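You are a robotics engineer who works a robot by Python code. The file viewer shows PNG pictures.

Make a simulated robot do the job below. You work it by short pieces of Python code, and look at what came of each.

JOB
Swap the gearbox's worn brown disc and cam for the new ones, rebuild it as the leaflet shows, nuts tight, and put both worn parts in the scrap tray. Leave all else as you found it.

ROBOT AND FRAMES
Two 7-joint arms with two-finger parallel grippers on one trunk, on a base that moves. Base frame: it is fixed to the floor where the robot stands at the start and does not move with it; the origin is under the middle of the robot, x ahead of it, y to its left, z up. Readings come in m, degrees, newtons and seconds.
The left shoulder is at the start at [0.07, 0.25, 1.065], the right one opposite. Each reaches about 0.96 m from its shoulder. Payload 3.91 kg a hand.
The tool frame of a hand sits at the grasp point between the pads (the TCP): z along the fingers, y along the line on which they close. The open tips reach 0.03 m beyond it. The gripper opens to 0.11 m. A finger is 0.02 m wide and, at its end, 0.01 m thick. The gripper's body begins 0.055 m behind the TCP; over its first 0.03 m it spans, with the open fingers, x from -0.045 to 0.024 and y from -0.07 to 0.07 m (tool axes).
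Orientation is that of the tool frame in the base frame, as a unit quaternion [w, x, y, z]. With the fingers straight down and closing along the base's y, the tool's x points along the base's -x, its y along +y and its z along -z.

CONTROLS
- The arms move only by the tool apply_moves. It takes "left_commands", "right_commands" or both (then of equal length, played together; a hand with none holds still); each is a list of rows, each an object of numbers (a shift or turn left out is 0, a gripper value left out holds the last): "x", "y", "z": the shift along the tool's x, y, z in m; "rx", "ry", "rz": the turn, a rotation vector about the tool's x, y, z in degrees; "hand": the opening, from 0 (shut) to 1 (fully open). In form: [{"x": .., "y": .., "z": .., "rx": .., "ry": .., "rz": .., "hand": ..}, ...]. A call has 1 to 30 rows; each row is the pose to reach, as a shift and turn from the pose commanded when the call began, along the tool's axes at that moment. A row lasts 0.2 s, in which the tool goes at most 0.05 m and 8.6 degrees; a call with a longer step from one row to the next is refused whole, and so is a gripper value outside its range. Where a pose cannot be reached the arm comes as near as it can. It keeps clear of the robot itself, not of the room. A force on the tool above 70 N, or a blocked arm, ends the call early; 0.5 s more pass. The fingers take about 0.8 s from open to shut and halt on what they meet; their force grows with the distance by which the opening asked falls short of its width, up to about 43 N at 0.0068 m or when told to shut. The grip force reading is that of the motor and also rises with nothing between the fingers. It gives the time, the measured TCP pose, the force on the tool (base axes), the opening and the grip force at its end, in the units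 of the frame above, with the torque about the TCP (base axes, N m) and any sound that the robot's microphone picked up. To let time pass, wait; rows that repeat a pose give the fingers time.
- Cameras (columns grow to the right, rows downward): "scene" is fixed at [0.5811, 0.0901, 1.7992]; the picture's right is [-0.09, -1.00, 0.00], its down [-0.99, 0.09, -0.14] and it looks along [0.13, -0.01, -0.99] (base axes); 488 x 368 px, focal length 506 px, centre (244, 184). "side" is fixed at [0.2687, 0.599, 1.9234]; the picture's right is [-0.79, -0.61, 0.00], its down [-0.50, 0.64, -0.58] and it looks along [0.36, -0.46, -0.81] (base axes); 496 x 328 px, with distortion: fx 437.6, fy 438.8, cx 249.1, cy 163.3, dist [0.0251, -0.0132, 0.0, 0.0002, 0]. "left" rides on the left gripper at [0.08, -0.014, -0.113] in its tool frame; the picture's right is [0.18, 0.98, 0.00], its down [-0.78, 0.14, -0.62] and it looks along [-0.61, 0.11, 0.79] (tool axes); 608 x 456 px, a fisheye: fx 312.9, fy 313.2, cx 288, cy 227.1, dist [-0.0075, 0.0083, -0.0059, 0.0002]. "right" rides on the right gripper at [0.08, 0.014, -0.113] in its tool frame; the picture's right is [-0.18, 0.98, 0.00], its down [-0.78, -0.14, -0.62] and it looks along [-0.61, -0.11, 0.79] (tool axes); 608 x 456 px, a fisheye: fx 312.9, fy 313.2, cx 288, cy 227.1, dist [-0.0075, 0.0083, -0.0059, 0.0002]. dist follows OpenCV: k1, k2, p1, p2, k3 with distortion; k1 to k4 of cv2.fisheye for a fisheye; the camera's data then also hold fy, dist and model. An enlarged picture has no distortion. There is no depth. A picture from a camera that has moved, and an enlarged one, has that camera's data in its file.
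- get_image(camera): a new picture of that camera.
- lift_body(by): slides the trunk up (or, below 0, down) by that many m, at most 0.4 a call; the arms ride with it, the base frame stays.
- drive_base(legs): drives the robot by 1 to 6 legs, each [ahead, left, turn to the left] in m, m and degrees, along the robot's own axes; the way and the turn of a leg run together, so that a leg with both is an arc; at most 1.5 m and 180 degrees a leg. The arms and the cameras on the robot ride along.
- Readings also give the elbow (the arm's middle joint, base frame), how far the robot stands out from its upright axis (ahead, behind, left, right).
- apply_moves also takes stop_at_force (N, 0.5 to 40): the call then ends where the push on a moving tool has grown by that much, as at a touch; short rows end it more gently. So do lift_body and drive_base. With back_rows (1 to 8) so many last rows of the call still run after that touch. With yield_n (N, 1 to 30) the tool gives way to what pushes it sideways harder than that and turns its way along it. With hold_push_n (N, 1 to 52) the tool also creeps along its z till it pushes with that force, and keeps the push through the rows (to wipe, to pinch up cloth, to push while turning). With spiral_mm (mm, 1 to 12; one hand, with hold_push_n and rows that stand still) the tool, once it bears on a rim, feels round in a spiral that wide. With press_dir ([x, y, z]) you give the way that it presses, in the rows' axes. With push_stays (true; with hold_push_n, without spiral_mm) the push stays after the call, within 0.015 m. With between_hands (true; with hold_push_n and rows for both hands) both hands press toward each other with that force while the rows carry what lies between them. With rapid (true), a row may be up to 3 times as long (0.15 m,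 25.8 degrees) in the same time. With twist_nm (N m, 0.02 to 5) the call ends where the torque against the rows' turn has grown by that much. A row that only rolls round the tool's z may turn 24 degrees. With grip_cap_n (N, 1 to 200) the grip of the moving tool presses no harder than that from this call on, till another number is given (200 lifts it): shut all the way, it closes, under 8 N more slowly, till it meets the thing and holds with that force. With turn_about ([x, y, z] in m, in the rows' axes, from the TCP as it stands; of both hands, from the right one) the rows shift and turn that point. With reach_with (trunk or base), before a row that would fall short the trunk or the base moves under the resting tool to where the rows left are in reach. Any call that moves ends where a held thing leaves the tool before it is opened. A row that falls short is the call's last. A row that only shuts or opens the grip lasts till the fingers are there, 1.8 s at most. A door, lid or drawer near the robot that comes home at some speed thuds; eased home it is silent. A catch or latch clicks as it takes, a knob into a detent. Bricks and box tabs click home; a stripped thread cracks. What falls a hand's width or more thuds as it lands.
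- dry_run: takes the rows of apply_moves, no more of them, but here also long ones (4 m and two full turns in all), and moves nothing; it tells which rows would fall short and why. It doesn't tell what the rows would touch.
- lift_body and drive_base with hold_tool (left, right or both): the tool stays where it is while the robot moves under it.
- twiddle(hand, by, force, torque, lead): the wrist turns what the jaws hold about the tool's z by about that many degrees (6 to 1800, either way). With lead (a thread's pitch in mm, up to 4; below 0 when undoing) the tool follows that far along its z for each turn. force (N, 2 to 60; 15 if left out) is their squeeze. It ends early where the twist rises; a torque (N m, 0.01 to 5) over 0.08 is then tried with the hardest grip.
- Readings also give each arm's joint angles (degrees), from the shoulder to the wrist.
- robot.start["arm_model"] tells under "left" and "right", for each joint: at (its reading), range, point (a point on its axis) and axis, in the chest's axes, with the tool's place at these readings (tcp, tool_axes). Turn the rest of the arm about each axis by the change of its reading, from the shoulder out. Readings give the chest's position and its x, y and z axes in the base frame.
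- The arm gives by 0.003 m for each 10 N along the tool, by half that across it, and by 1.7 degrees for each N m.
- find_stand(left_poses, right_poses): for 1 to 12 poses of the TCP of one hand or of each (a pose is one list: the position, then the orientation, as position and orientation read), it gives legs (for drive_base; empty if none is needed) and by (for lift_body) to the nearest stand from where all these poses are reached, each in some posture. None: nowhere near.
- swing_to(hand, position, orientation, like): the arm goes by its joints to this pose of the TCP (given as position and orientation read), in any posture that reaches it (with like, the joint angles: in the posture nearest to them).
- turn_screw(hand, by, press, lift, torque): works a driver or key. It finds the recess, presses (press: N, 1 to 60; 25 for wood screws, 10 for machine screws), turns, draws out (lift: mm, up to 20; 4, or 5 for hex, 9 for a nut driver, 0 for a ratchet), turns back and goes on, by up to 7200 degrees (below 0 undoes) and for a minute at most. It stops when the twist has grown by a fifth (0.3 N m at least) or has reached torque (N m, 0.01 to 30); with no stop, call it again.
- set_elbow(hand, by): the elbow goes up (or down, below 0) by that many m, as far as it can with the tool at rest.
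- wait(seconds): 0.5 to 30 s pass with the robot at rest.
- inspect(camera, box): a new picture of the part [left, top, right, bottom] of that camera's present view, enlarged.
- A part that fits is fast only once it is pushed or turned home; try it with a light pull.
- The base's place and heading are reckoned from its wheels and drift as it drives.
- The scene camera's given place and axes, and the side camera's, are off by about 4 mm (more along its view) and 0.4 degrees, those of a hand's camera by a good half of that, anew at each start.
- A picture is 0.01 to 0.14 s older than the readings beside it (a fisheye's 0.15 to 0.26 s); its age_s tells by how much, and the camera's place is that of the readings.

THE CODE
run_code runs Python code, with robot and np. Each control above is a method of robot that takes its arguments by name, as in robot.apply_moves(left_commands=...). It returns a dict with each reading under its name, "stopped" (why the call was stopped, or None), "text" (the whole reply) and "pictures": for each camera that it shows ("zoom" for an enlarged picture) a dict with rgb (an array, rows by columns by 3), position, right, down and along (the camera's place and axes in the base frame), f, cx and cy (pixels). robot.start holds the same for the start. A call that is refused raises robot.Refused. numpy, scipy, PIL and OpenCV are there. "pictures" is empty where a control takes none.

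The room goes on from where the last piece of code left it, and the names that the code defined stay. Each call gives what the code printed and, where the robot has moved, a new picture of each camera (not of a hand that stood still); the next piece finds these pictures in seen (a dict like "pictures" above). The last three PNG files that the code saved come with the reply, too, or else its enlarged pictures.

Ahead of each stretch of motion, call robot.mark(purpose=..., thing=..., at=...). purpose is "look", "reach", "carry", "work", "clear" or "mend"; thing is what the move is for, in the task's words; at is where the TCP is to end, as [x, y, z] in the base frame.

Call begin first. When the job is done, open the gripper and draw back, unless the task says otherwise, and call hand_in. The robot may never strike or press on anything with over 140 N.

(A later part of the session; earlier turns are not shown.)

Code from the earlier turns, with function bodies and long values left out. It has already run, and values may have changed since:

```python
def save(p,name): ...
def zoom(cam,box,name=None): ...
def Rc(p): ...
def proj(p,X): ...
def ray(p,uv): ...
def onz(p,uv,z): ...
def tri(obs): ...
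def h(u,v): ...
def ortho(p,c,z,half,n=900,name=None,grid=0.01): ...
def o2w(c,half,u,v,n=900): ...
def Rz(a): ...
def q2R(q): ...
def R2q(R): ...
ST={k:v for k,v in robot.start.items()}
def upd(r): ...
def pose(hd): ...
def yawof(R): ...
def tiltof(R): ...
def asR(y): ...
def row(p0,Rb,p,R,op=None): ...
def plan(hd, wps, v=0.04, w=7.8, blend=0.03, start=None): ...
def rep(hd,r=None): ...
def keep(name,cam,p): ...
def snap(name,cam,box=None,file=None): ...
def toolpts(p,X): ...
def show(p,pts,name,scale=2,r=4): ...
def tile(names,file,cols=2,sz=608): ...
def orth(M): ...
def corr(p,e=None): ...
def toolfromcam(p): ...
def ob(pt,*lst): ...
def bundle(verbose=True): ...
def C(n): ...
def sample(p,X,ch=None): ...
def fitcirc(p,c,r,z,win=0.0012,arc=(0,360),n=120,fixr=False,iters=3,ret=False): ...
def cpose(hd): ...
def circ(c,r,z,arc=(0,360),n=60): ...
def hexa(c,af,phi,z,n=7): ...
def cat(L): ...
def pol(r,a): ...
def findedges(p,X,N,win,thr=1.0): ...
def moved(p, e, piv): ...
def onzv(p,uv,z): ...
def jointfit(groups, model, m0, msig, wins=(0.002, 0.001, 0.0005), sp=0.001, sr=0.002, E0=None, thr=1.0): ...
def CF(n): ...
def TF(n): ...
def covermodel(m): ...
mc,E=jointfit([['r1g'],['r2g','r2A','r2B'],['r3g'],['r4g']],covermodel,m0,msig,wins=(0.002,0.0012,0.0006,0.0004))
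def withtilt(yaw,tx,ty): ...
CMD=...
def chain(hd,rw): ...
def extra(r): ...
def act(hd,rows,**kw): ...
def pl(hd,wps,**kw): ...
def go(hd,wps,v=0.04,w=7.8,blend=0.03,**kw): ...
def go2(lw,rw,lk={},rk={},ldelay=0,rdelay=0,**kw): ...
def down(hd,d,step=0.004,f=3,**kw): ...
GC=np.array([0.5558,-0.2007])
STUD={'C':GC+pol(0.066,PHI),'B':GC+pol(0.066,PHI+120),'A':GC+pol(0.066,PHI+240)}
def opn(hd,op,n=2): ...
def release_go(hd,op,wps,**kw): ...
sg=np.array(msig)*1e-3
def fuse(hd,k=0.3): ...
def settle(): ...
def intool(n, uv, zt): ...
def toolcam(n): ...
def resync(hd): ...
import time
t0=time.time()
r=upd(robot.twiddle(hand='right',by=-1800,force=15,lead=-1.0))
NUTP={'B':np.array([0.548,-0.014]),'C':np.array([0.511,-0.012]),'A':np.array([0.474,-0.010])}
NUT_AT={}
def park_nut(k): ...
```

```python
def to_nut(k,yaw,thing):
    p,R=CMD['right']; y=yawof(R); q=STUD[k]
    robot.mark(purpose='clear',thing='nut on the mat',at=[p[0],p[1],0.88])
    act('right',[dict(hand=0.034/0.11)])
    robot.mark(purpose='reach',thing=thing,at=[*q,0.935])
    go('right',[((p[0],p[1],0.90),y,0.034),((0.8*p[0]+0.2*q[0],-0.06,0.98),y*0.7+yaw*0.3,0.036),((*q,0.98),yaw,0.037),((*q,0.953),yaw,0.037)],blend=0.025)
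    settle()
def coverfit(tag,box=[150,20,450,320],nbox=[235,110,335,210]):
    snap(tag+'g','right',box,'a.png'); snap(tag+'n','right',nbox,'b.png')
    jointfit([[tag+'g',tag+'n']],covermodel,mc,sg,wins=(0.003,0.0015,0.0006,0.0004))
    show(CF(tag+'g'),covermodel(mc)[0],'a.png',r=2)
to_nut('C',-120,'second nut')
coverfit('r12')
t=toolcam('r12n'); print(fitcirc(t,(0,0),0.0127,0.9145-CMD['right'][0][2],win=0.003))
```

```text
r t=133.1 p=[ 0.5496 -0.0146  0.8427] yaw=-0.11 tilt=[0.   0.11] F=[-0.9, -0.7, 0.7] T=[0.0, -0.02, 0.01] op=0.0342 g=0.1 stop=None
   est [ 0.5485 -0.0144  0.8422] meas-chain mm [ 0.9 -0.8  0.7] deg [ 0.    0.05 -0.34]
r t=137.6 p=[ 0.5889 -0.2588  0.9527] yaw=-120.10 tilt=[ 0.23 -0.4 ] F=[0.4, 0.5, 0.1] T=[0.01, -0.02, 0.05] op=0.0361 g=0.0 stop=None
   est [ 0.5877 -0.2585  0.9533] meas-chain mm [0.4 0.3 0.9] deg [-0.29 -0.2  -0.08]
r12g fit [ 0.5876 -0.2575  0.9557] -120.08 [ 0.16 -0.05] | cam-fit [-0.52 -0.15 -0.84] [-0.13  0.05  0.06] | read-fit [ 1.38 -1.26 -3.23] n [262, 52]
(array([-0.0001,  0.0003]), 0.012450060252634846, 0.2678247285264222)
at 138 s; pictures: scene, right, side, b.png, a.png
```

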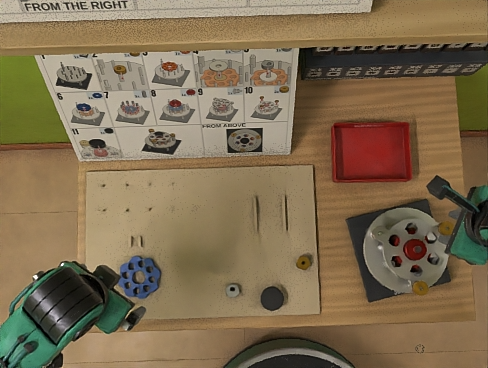

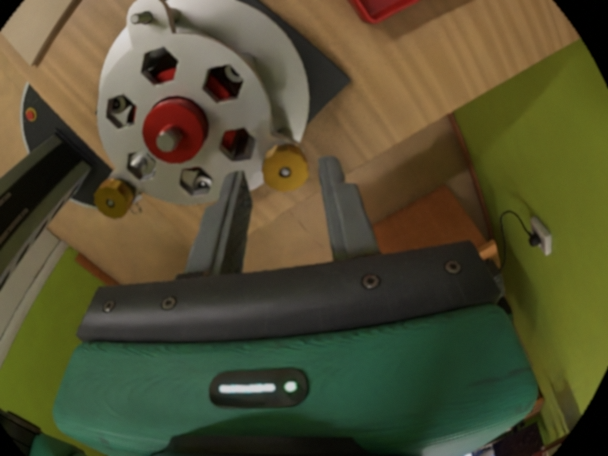

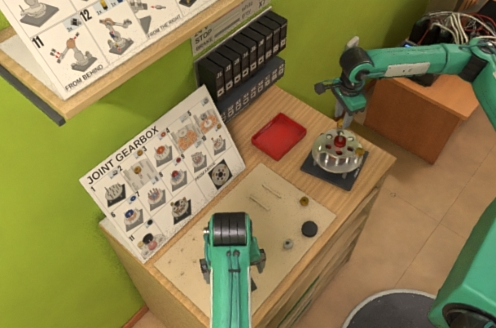

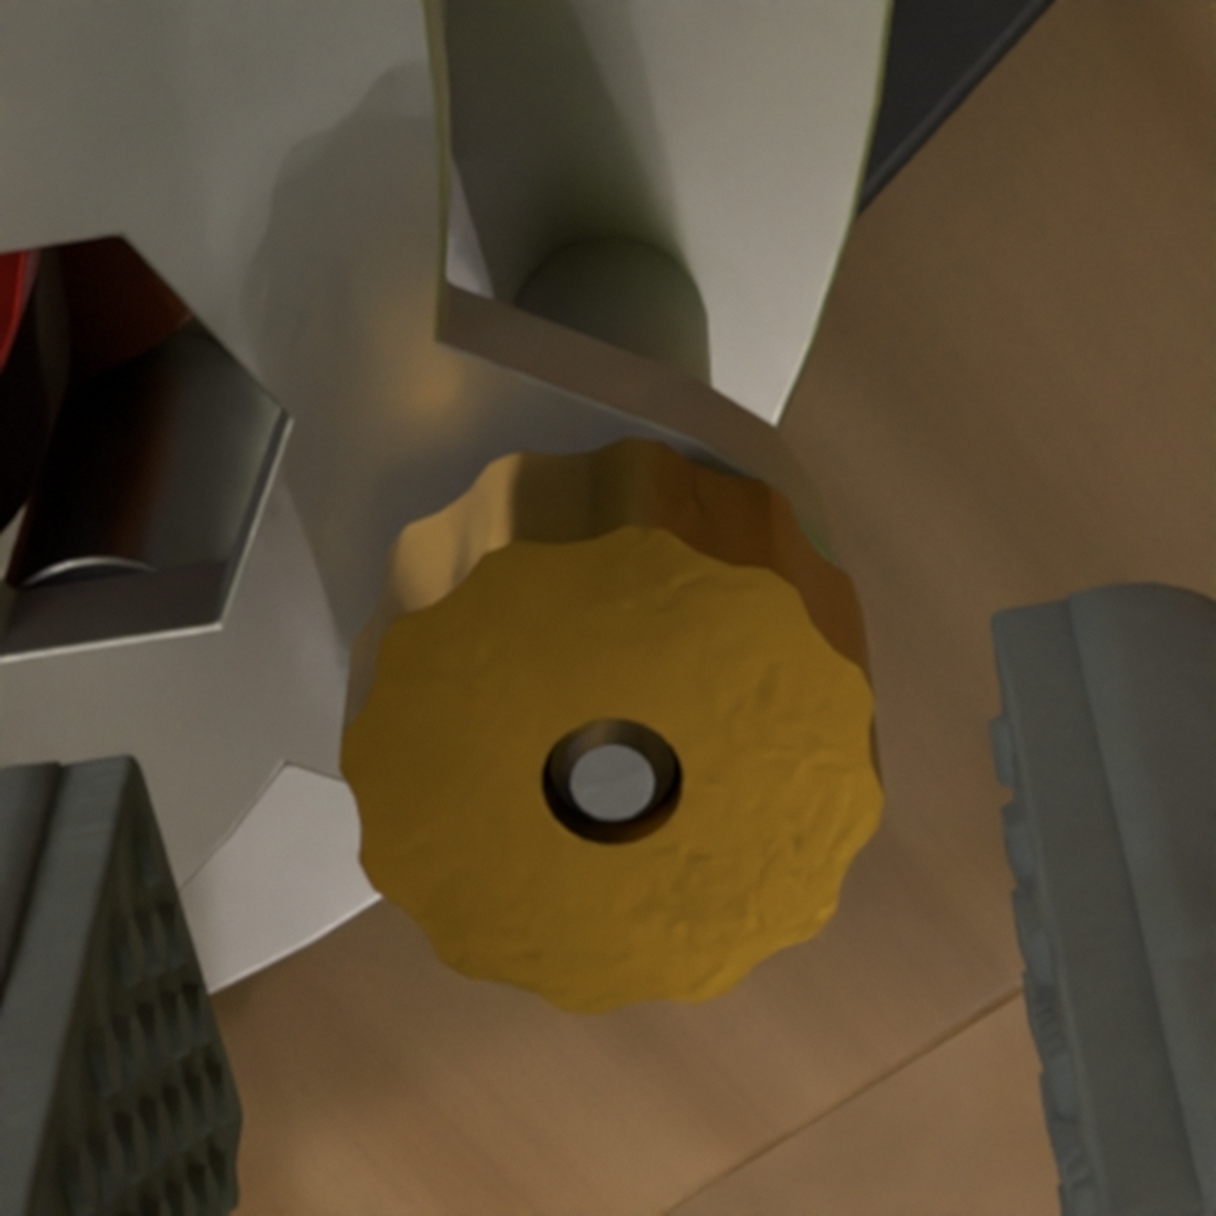

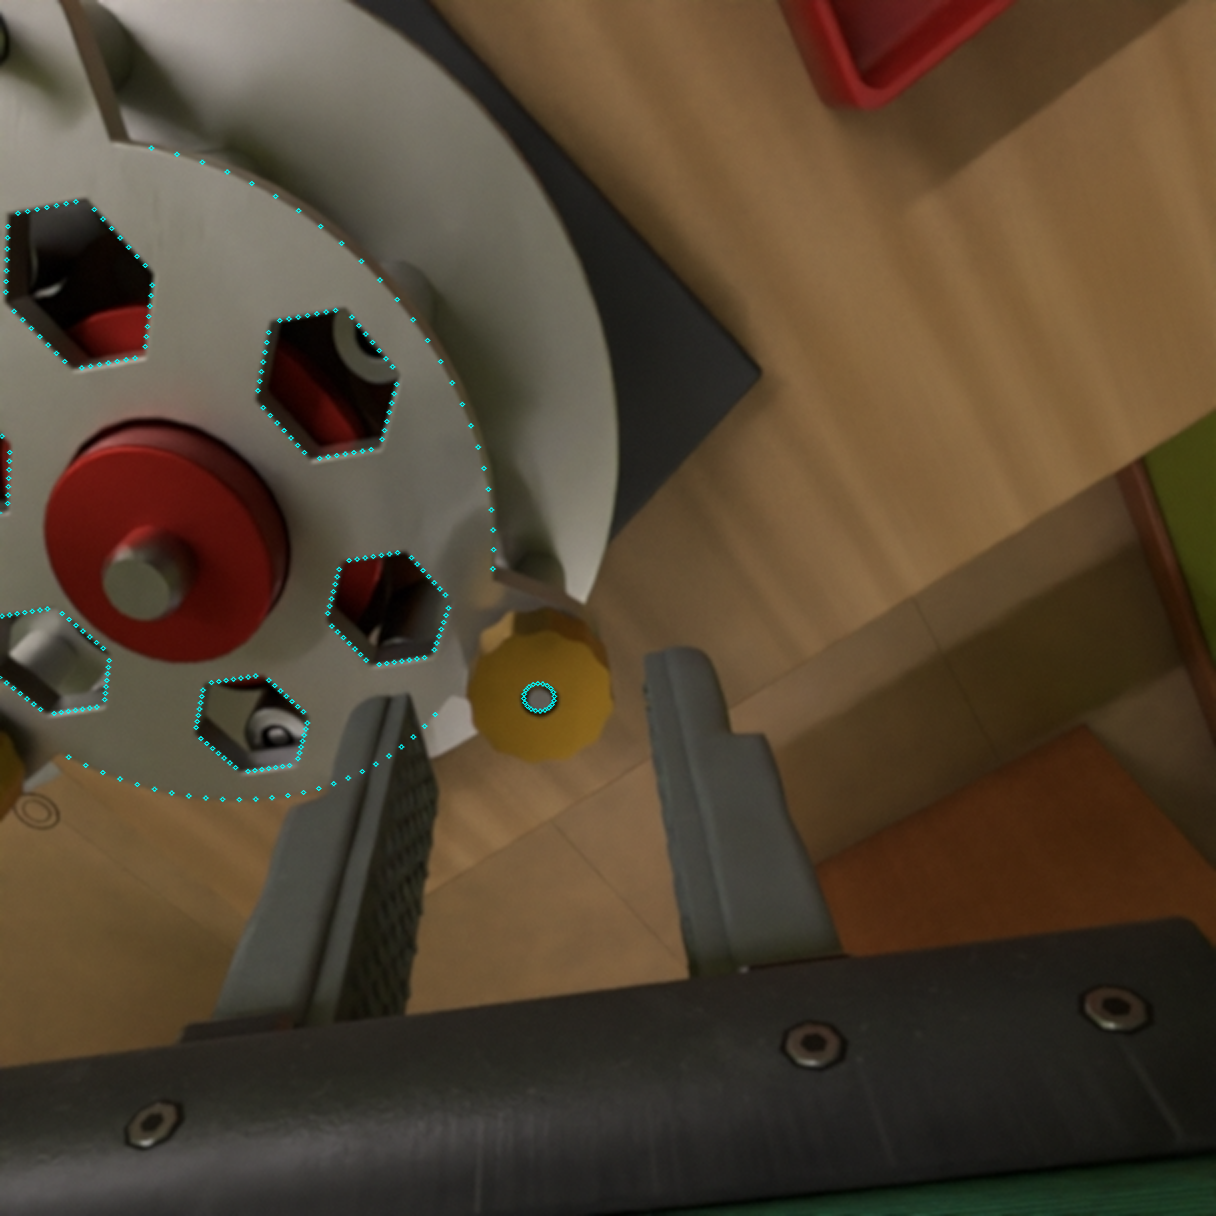

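```python
def usefit(hd,n,k=1.0):
    p,R=TF(n); CMD[hd][0]=CMD[hd][0]*(1-k)+p*k
def unscrew(k,thing):
    robot.mark(purpose='work',thing='unscrew the '+thing,at=[*STUD[k],0.944])
    for i in range(3):
        r=upd(robot.twiddle(hand='right',by=-1800,force=20,torque=0.8,lead=-1.0)); rep('right'); extra(r)
        if r['stopped']: break
    resync('right')
usefit('right','r12g')
go('right',[((*STUD['C'],0.9357),-120,0.035)],v=0.012)
unscrew('C','second nut')
snap('r13n','right',[225,120,345,240],'a.png');
```

```text
r t=139.0 p=[ 0.5884 -0.2591  0.9343] yaw=-120.00 tilt=[-0.1  -0.06] F=[-0.4, 0.4, -0.1] T=[-0.03, 0.0, 0.02] op=0.0351 g=0.0 stop=None
   est [ 0.5876 -0.2588  0.9351] meas-chain mm [ 0.1 -0.7 -1.9] deg [-0.03  0.01 -0.02]
r t=211.0 p=[ 0.588  -0.2587  0.9386] yaw=19.58 tilt=[-0.53 -0.32] F=[0.1, -0.5, -0.3] T=[-0.01, 0.01, 0.02] op=0.0395 g=0.1 stop=None
  > fingers rolled: -1040.0
  > strokes: 7
r t=252.6 p=[ 0.5877 -0.2584  0.9457] yaw=19.45 tilt=[-0.09 -0.83] F=[0.3, 0.0, 0.3] T=[0.02, -0.04, 0.03] op=0.0234 g=20.7 stop=it has come off its thread and is still held
  > fingers rolled: -540.0
  > strokes: 4
  > stopped: it has come off its thread and is still held
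   est [ 0.5878 -0.2583  0.9458] 19.37 [-0.15 -0.82]
at 253 s; pictures: scene, right, side, a.png
```

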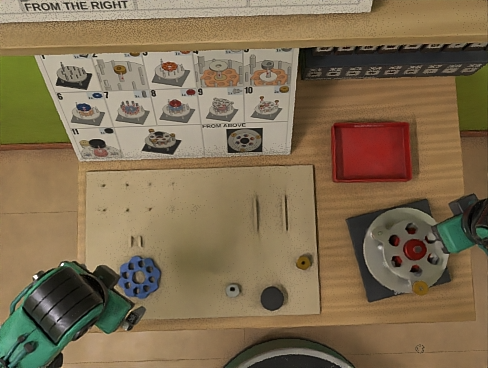

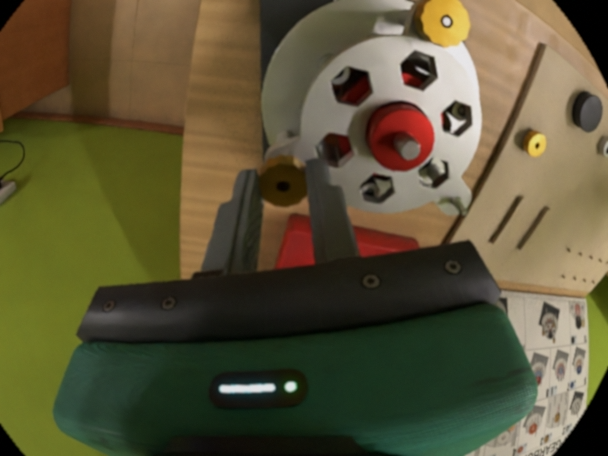

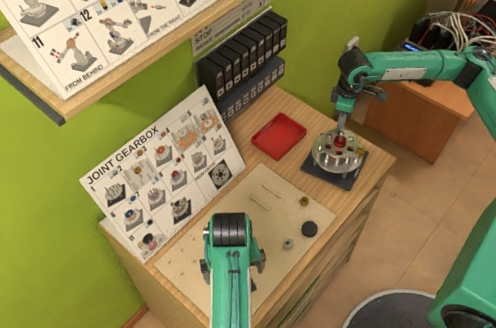

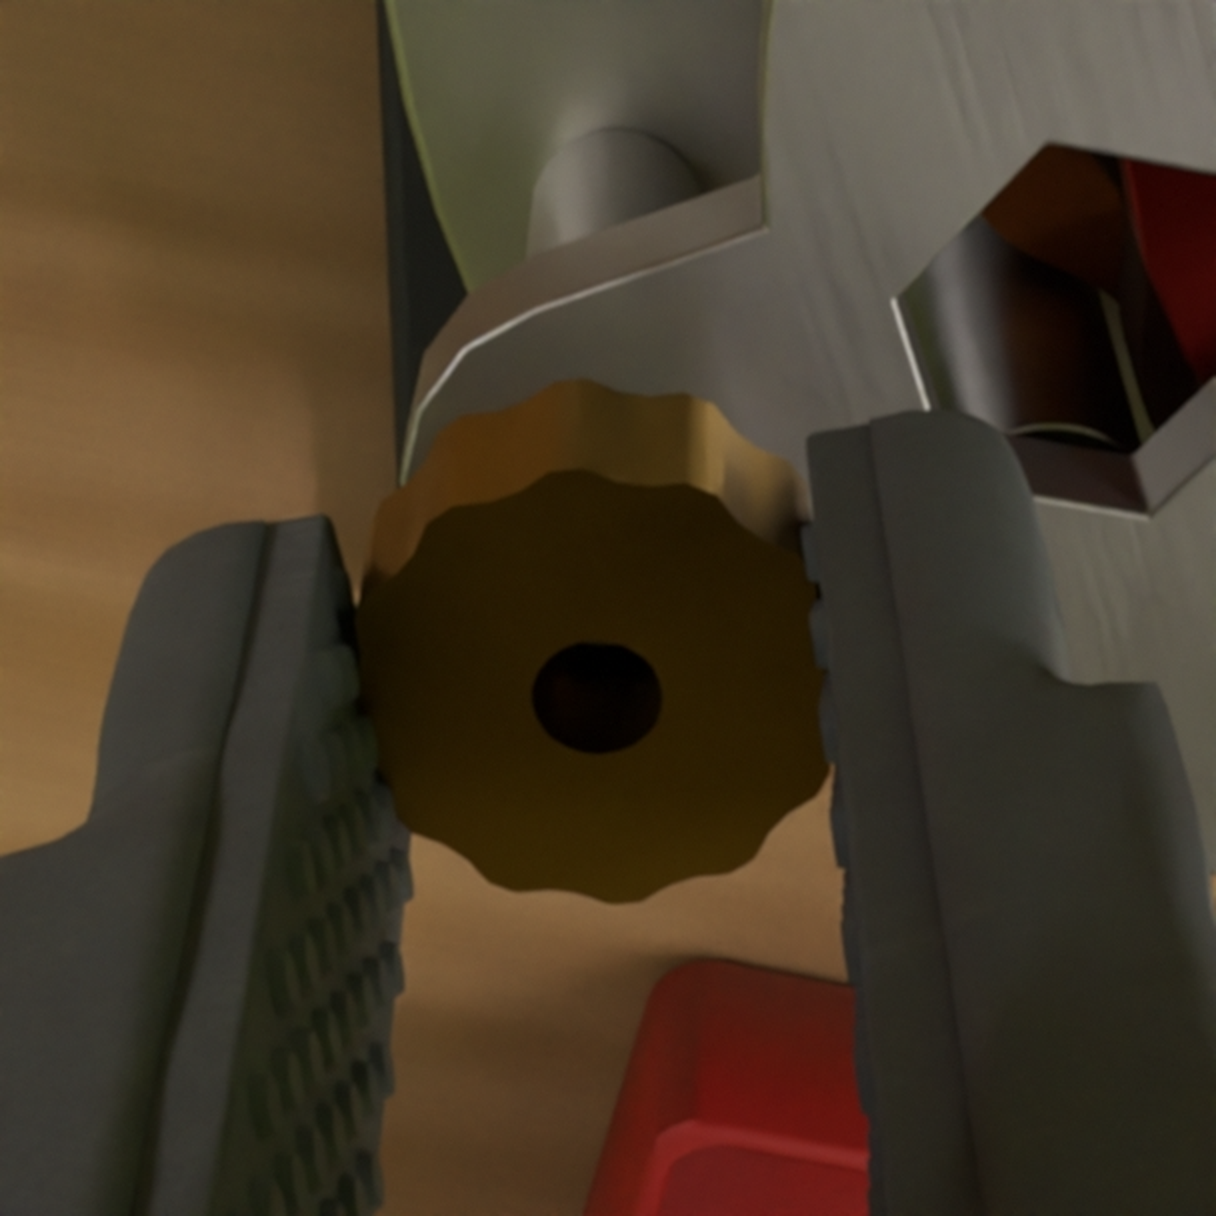

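```python
snap('r13g','right',[260,20,500,230])
def park_nut(k):
    p,R=CMD['right']; y=yawof(R); q=NUTP[k]
    robot.mark(purpose='carry',thing='nut to the mat',at=[*q,0.843])
    mid=np.array([q[0]*0.8+p[0]*0.2,-0.05])
    go('right',[((p[0],p[1],0.982),y),((*mid,0.978),y*0.2),((*q,0.90),0),((*q,0.851),0)],blend=0.025)
    r=down('right',0.015,step=0.003,f=2.5)
    NUT_AT[k]=CMD['right'][0].copy(); assert r['stopped']
park_nut('C')
to_nut('A',-120,'third nut')
coverfit('r14')
t=toolcam('r14n'); print(fitcirc(t,(0,0),0.0127,0.913-CMD['right'][0][2],win=0.003))
```

```text
r t=256.1 p=[ 0.511  -0.0123  0.8515] yaw=0.34 tilt=[-0.23 -0.23] F=[0.2, 0.2, -0.5] T=[0.01, 0.0, 0.01] op=0.0233 g=25.5 stop=None
   est [ 0.5112 -0.0119  0.8512] meas-chain mm [0.5 0.4 0.6] deg [-0.19  0.24  0.32]
r t=257.5 p=[ 0.5107 -0.0128  0.8458] yaw=0.34 tilt=[-0.23 -0.23] F=[0.5, 0.0, 0.4] T=[0.02, -0.02, 0.0] op=0.0233 g=25.4 stop=stopped in row 4 (right hand): the force on the tool changed by as much as was asked; the commanded pose now lies on the row's line, as far along as the tool got
  > stopped in row 4 (right hand): the force on the tool changed by as much as was asked; the commanded pose now lies on the row's line, as far along as the tool got
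   est [ 0.511  -0.0122  0.8456] meas-chain mm [-0.1 -0.3  9.4] deg [-0.15  0.11  0.21]
r t=258.2 p=[ 0.5109 -0.0125  0.8447] yaw=0.34 tilt=[-0.23  0.34] F=[-0.8, 0.4, -0.7] T=[-0.01, -0.01, 0.02] op=0.0343 g=0.1 stop=None
   est [ 0.5111 -0.0122  0.8453] meas-chain mm [ 0.3 -0.1 -1.1] deg [0.41 0.09 0.13]
r t=262.7 p=[ 0.4899 -0.2007  0.9524] yaw=-120.25 tilt=[ 0.06 -0.1 ] F=[0.0, -0.4, -0.1] T=[-0.02, -0.01, -0.02] op=0.0361 g=0.0 stop=None
   est [ 0.4898 -0.1995  0.9528] meas-chain mm [-0.  -0.8 -0.8] deg [-0.07  0.01 -0.26]
r14g fit [ 0.4897 -0.1995  0.9535] -120.29 [-0.01  0.18] | cam-fit [ 0.17 -0.15 -1.27] [-0.22  0.03  0.04] | read-fit [ 0.43 -1.36 -0.84] n [325, 52]
(array([0.0005, 0.0004]), 0.012951704910975389, 0.3796657283653372)
at 263 s; pictures: scene, right, side, b.png, a.png
```

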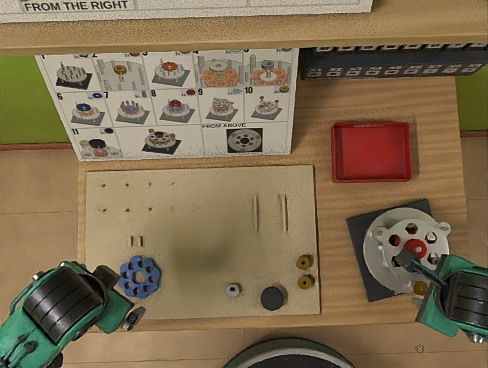

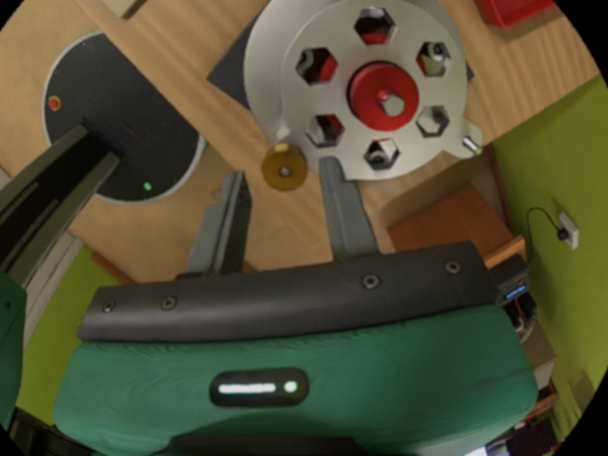

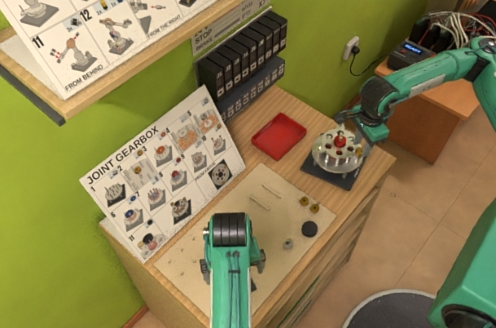

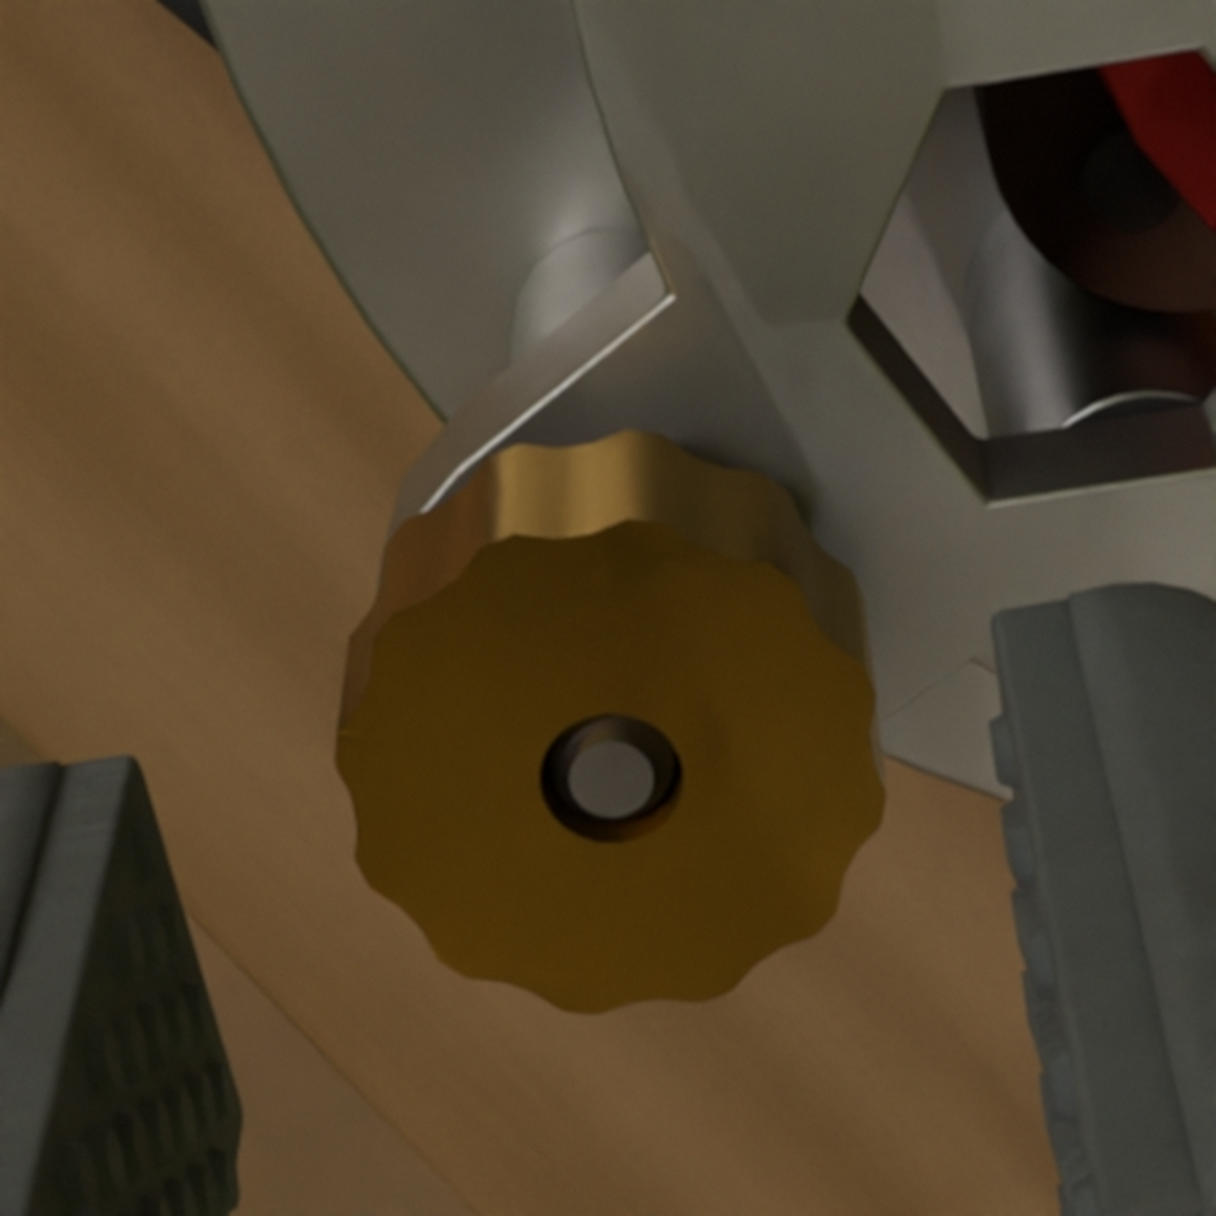

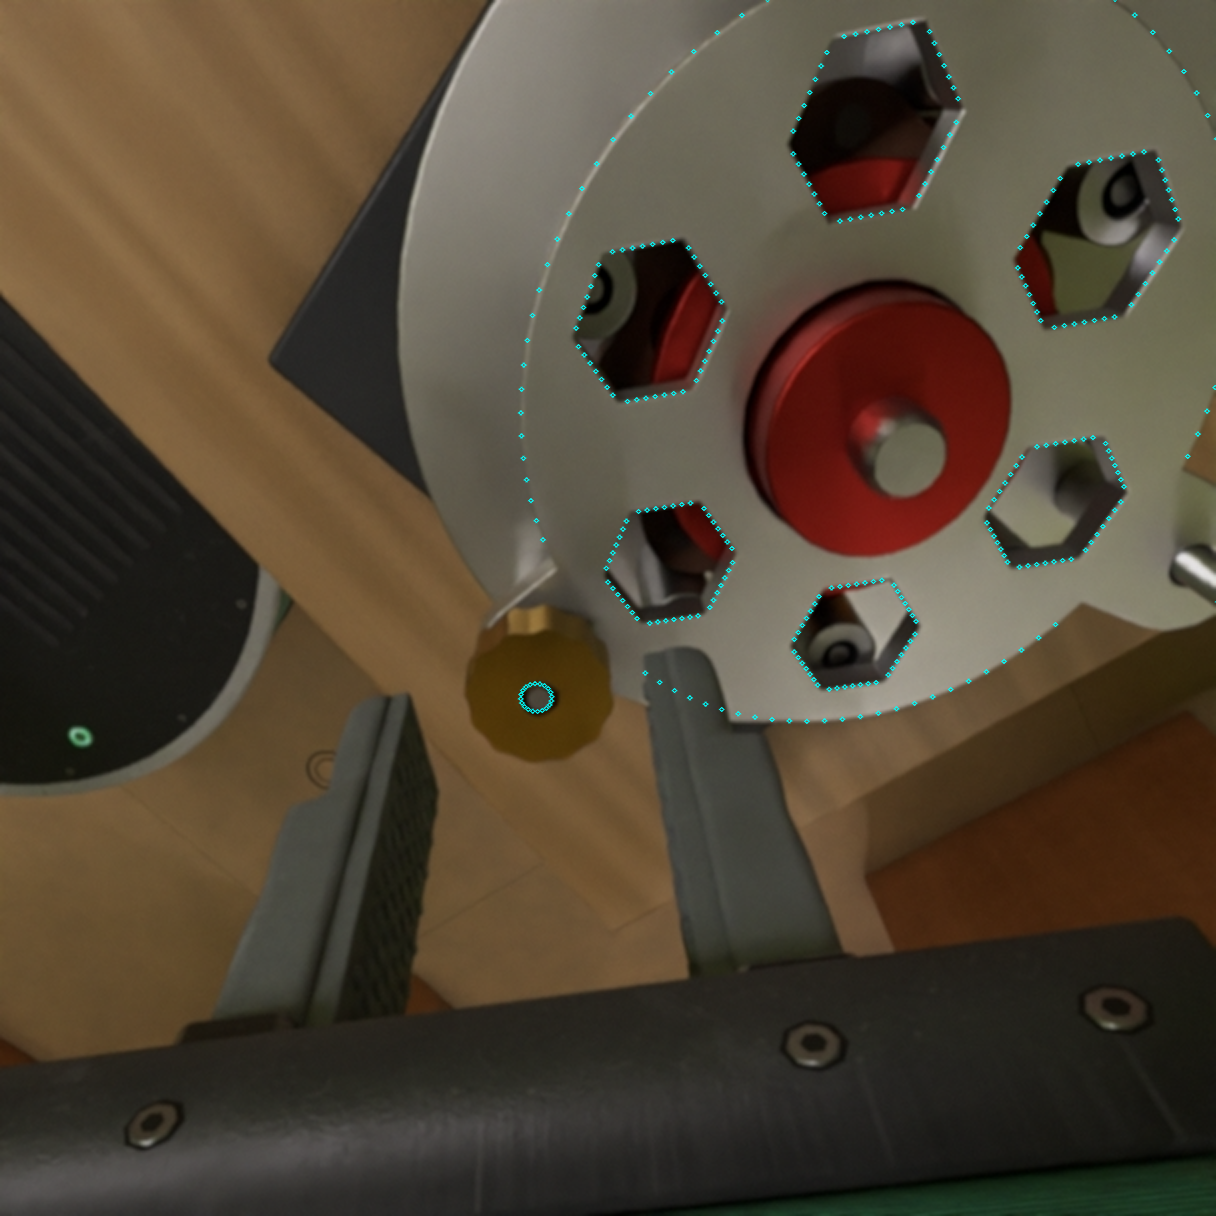

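```python
usefit('right','r14g')
go('right',[((*STUD['A'],0.9348),-120,0.035)],v=0.012)
unscrew('A','third nut')
snap('r15n','right',[225,120,345,240],'a.png');
```

```text
r t=264.2 p=[ 0.4898 -0.2     0.9326] yaw=-120.25 tilt=[ 0.06 -0.1 ] F=[0.0, 0.1, -0.1] T=[0.03, 0.02, 0.02] op=0.0352 g=0.1 stop=None
   est [ 0.4898 -0.1993  0.9342] meas-chain mm [-0.2 -0.2 -2. ] deg [-0.02 -0.03 -0.28]
r t=335.7 p=[ 0.4918 -0.2     0.9368] yaw=40.60 tilt=[-0.35  0.6 ] F=[0.7, -0.5, 0.4] T=[0.04, 0.03, 0.01] op=0.0392 g=0.0 stop=None
  > fingers rolled: -1060.0
  > strokes: 7
r t=376.0 p=[ 0.4905 -0.2006  0.9425] yaw=40.60 tilt=[-0.32 -0.12] F=[-0.3, 0.4, -0.5] T=[0.01, -0.03, 0.01] op=0.0235 g=21.4 stop=it has come off its thread and is still held
  > fingers rolled: -540.0
  > strokes: 4
  > stopped: it has come off its thread and is still held
   est [ 0.4898 -0.2006  0.9423] 40.64 [-0.43 -0.17]
at 376 s; pictures: scene, right, side, a.png
```

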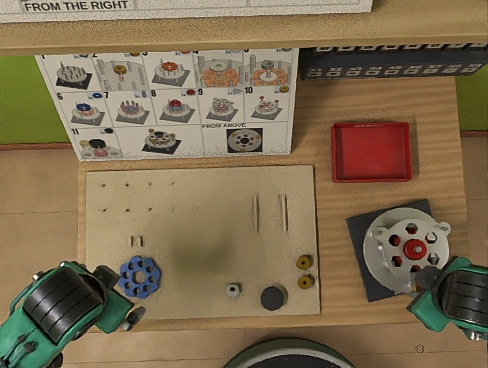

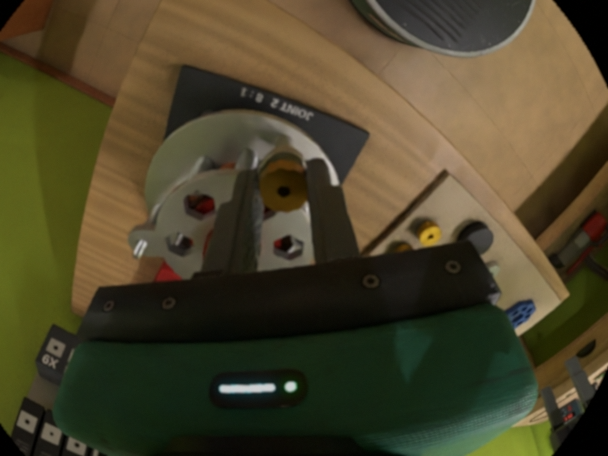

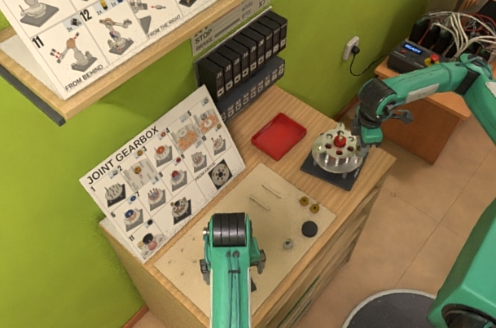

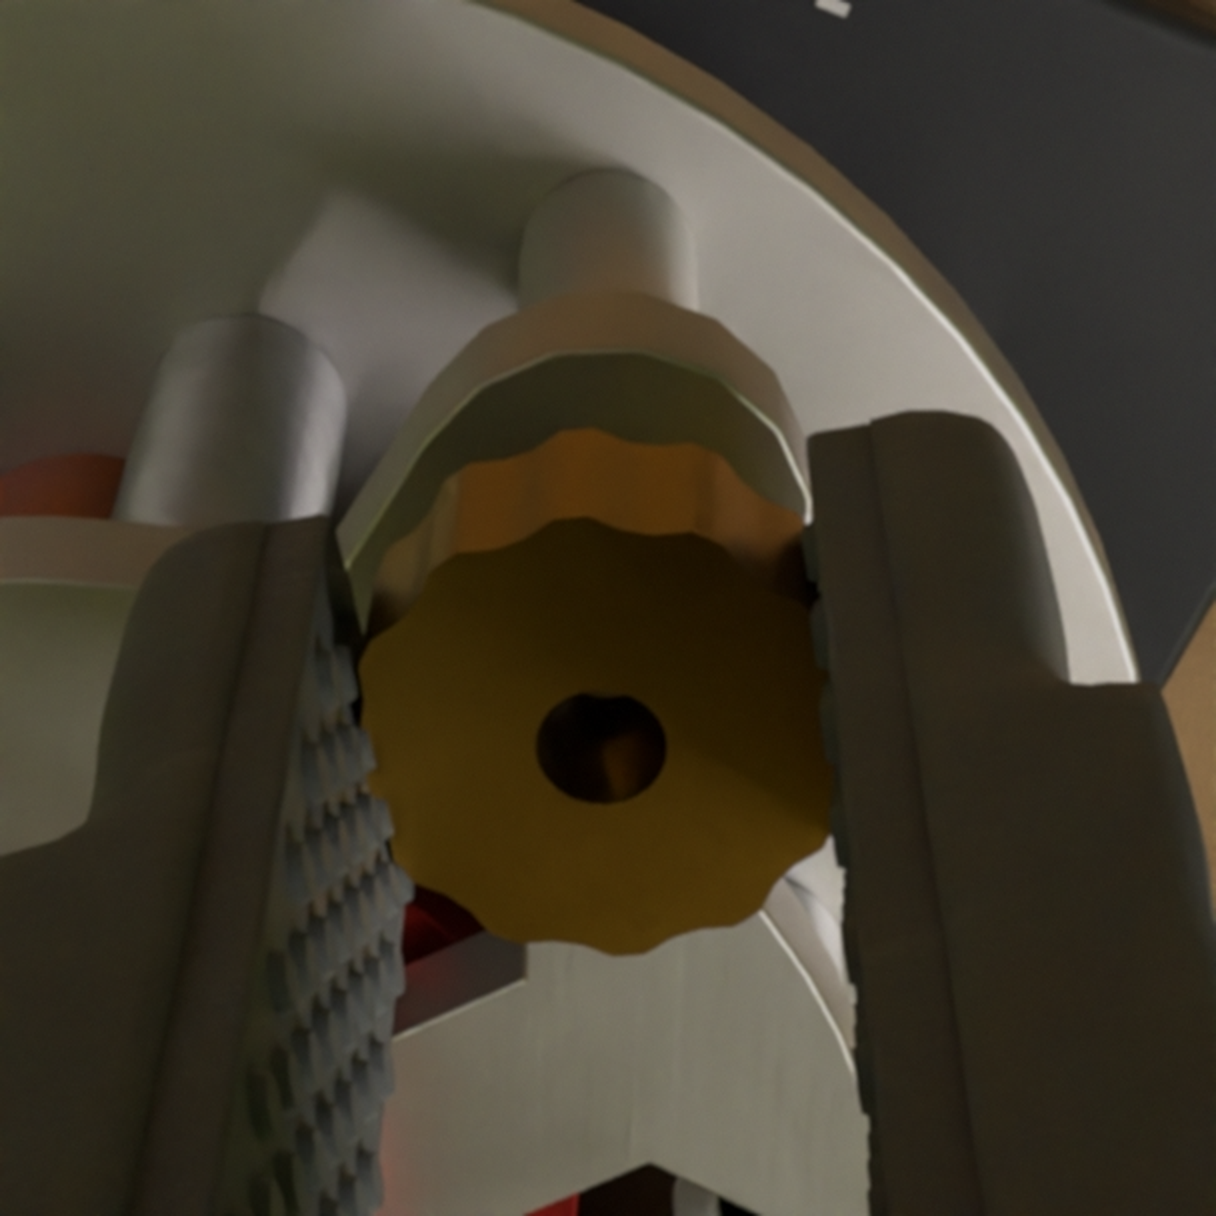

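```python
snap('r15g','right',[110,90,370,290])
park_nut('A')
snap('s16g','scene',[360,200,460,295],'c.png')
jointfit([['r13g']],covermodel,mc,sg,wins=(0.003,0.0015,0.0006,0.0004))
ortho(CF('r13g'),GC,mc[2],0.09,name='a.png')
ortho(C('s16g'),GC,mc[2],0.09,name='b.png');
```

```text
r t=378.6 p=[ 0.472  -0.0091  0.852 ] yaw=0.23 tilt=[-0.11 -0.23] F=[0.0, -0.7, -0.8] T=[-0.03, -0.01, 0.03] op=0.0234 g=25.4 stop=None
   est [ 0.4734 -0.0097  0.8513] meas-chain mm [-2.   0.8  1.1] deg [-0.19  0.16  0.15]
r t=380.2 p=[ 0.4715 -0.0092  0.8418] yaw=0.23 tilt=[-0.11 -0.23] F=[-0.1, -0.5, 0.0] T=[0.01, 0.02, -0.01] op=0.0234 g=26.0 stop=stopped in row 5 (right hand): the force on the tool changed by as much as was asked; the commanded pose now lies on the row's line, as far along as the tool got
  > stopped in row 5 (right hand): the force on the tool changed by as much as was asked; the commanded pose now lies on the row's line, as far along as the tool got
   est [ 0.4722 -0.0093  0.842 ] meas-chain mm [-1.2  0.5  5.6] deg [-0.16  0.12  0.09]
r13g fit [ 0.5878 -0.2583  0.947 ] 19.37 [-0.29 -0.82] | cam-fit [ 0.15  0.03 -1.13] [ 0.01 -0.09 -0.08] | read-fit [-0.14 -0.14 -1.28] n [362]
at 380 s; pictures: scene, right, side, c.png, a.png, b.png
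```

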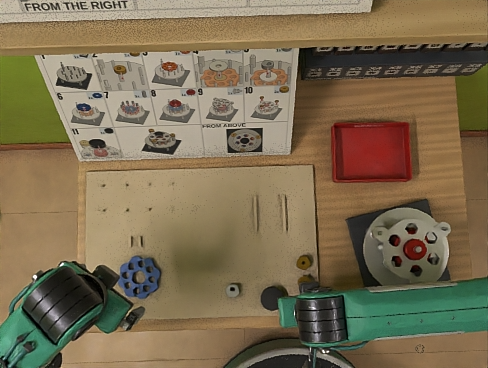

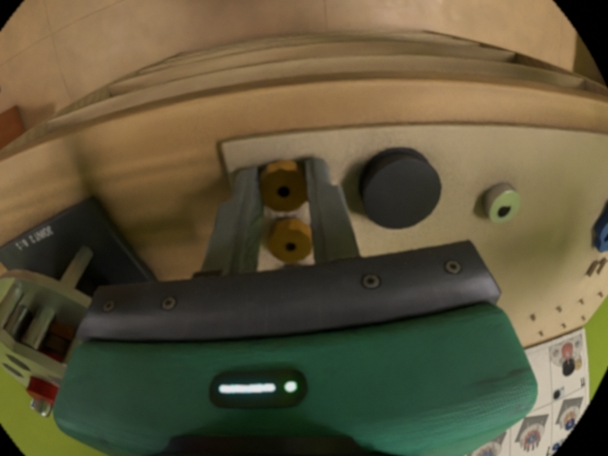

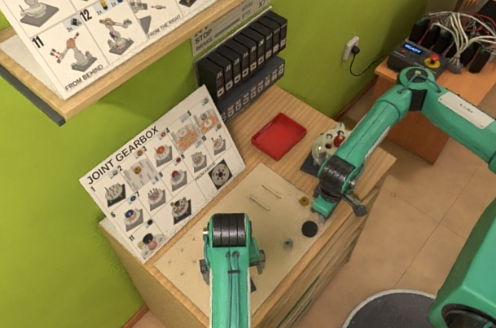

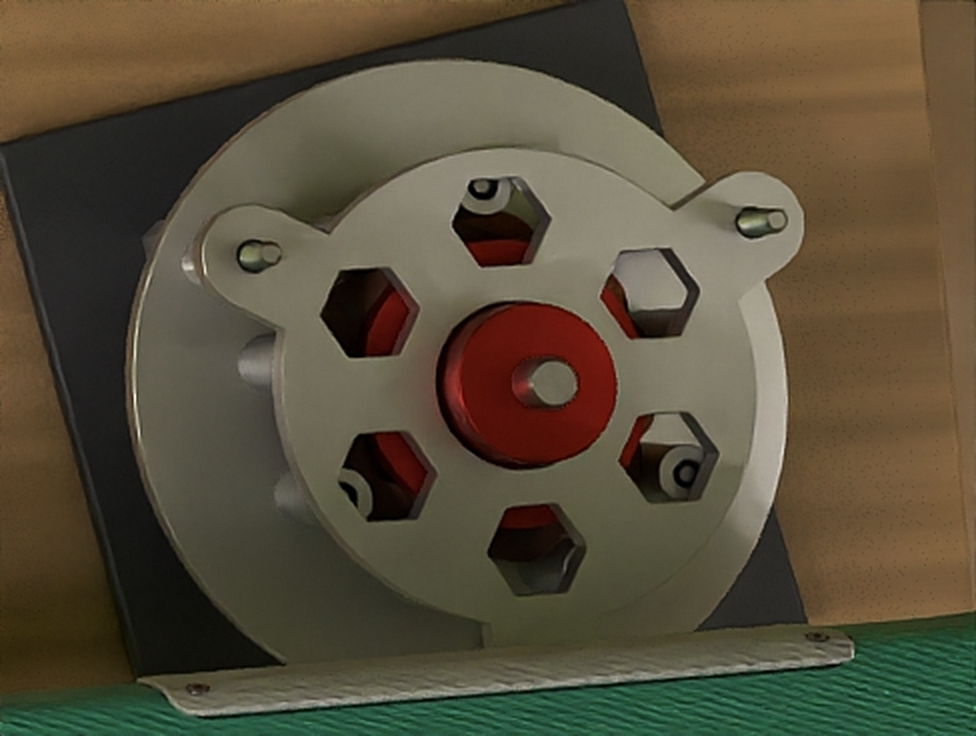

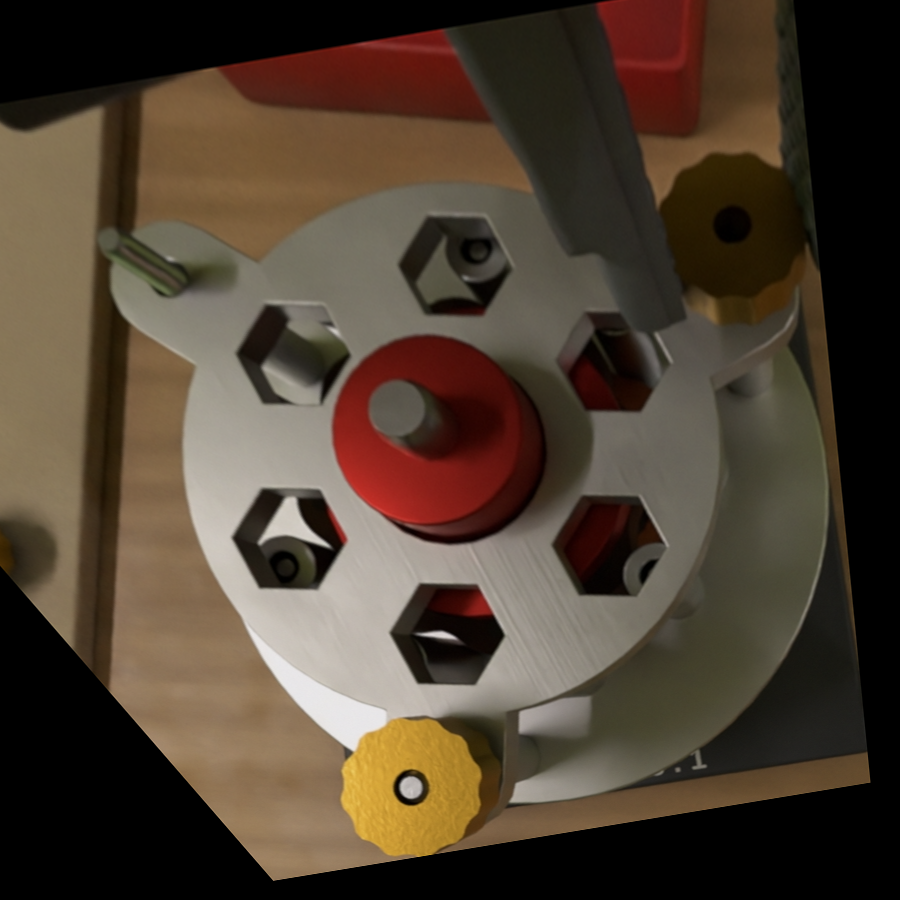

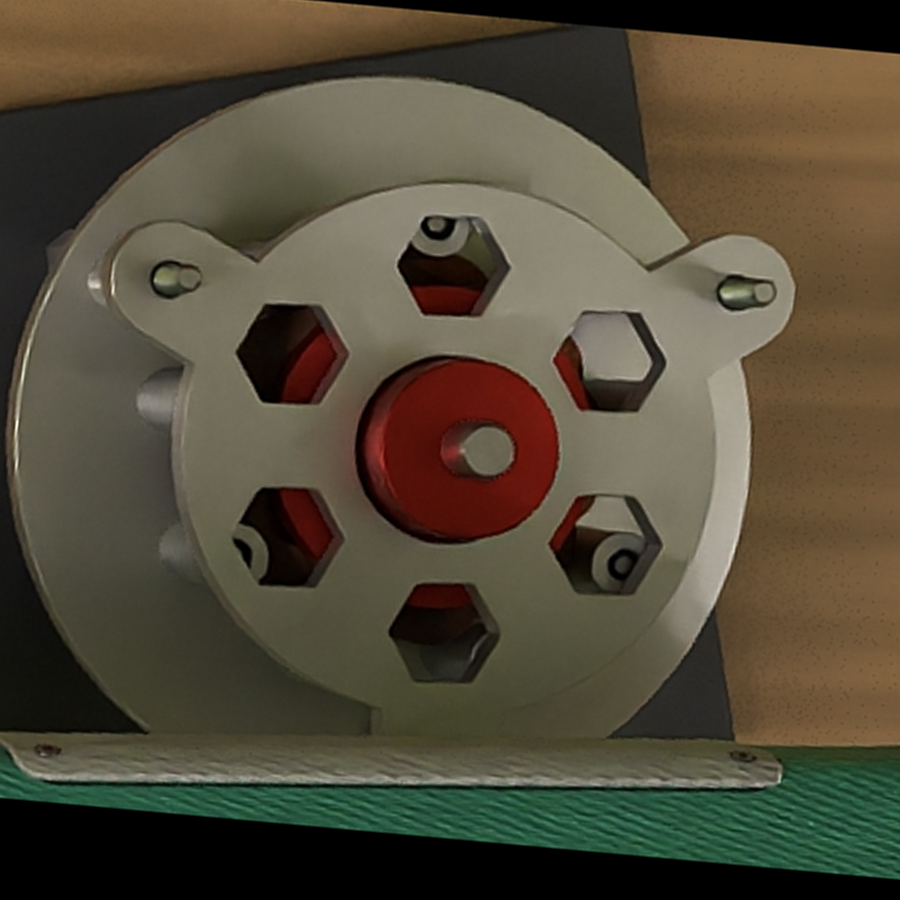

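```python
p=CMD['right'][0].copy()
robot.mark(purpose='clear',thing='nut on the mat',at=[p[0],p[1],0.88])
act('right',[dict(hand=0.034/0.11)])
robot.mark(purpose='reach',thing='gearbox cover',at=[*GC,0.921])
go('right',[((p[0],p[1],0.90),0,0.034),((0.495,-0.06,0.98),-20,0.08),((*GC,0.98),-61.25,0.11),((*GC,0.942),-61.25,0.11)],blend=0.025)
settle()
def covermodel2(m):
    cx,cy,z,phi,Rh,af,Rr=m; c=np.array([cx,cy]); L=[hexa(c+pol(Rh,phi+60*k),af,phi,z) for k in range(6)]
    L+=[circ(c,Rr,z,(phi+15+120*k,phi+105+120*k),25) for k in range(3)]
    return cat(L)
snap('r17g','right',[140,30,440,330],'a.png'); snap('r17L','right',[110,90,250,230],'b.png'); snap('r17R','right',[335,80,475,220],'c.png')
jointfit([['r17g','r17L','r17R']],covermodel2,mc[:7],sg[:7],wins=(0.003,0.0015,0.0006,0.0004))
show(CF('r17g'),covermodel2(mc[:7])[0],'a.png',r=2)
```

```text
r t=380.8 p=[ 0.4713 -0.0093  0.842 ] yaw=0.23 tilt=[-0.23 -0.34] F=[0.1, -0.5, -0.1] T=[0.0, 0.06, -0.01] op=0.0342 g=0.1 stop=None
   est [ 0.4721 -0.0093  0.842 ] meas-chain mm [-0.3 -0.1  0.2] deg [-0.19  0.17  0.06]
r t=384.0 p=[ 0.5572 -0.2023  0.9415] yaw=-61.08 tilt=[ 0.1  -0.06] F=[0.8, 0.0, 0.4] T=[-0.01, -0.03, 0.02] op=0.1096 g=0.1 stop=None
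   est [ 0.5561 -0.201   0.9419] meas-chain mm [ 1.1 -0.9 -0.2] deg [-0.04 -0.12  0.17]
r17g fit [ 0.5565 -0.2007  0.9433] -61.07 [0.01 0.17] | cam-fit [ 0.19 -0.08 -1.01] [-0.17 -0.14  0.01] | read-fit [ 0.81 -1.42 -1.48] n [327, 109, 72]
at 384 s; pictures: scene, right, side, b.png, c.png, a.png
```

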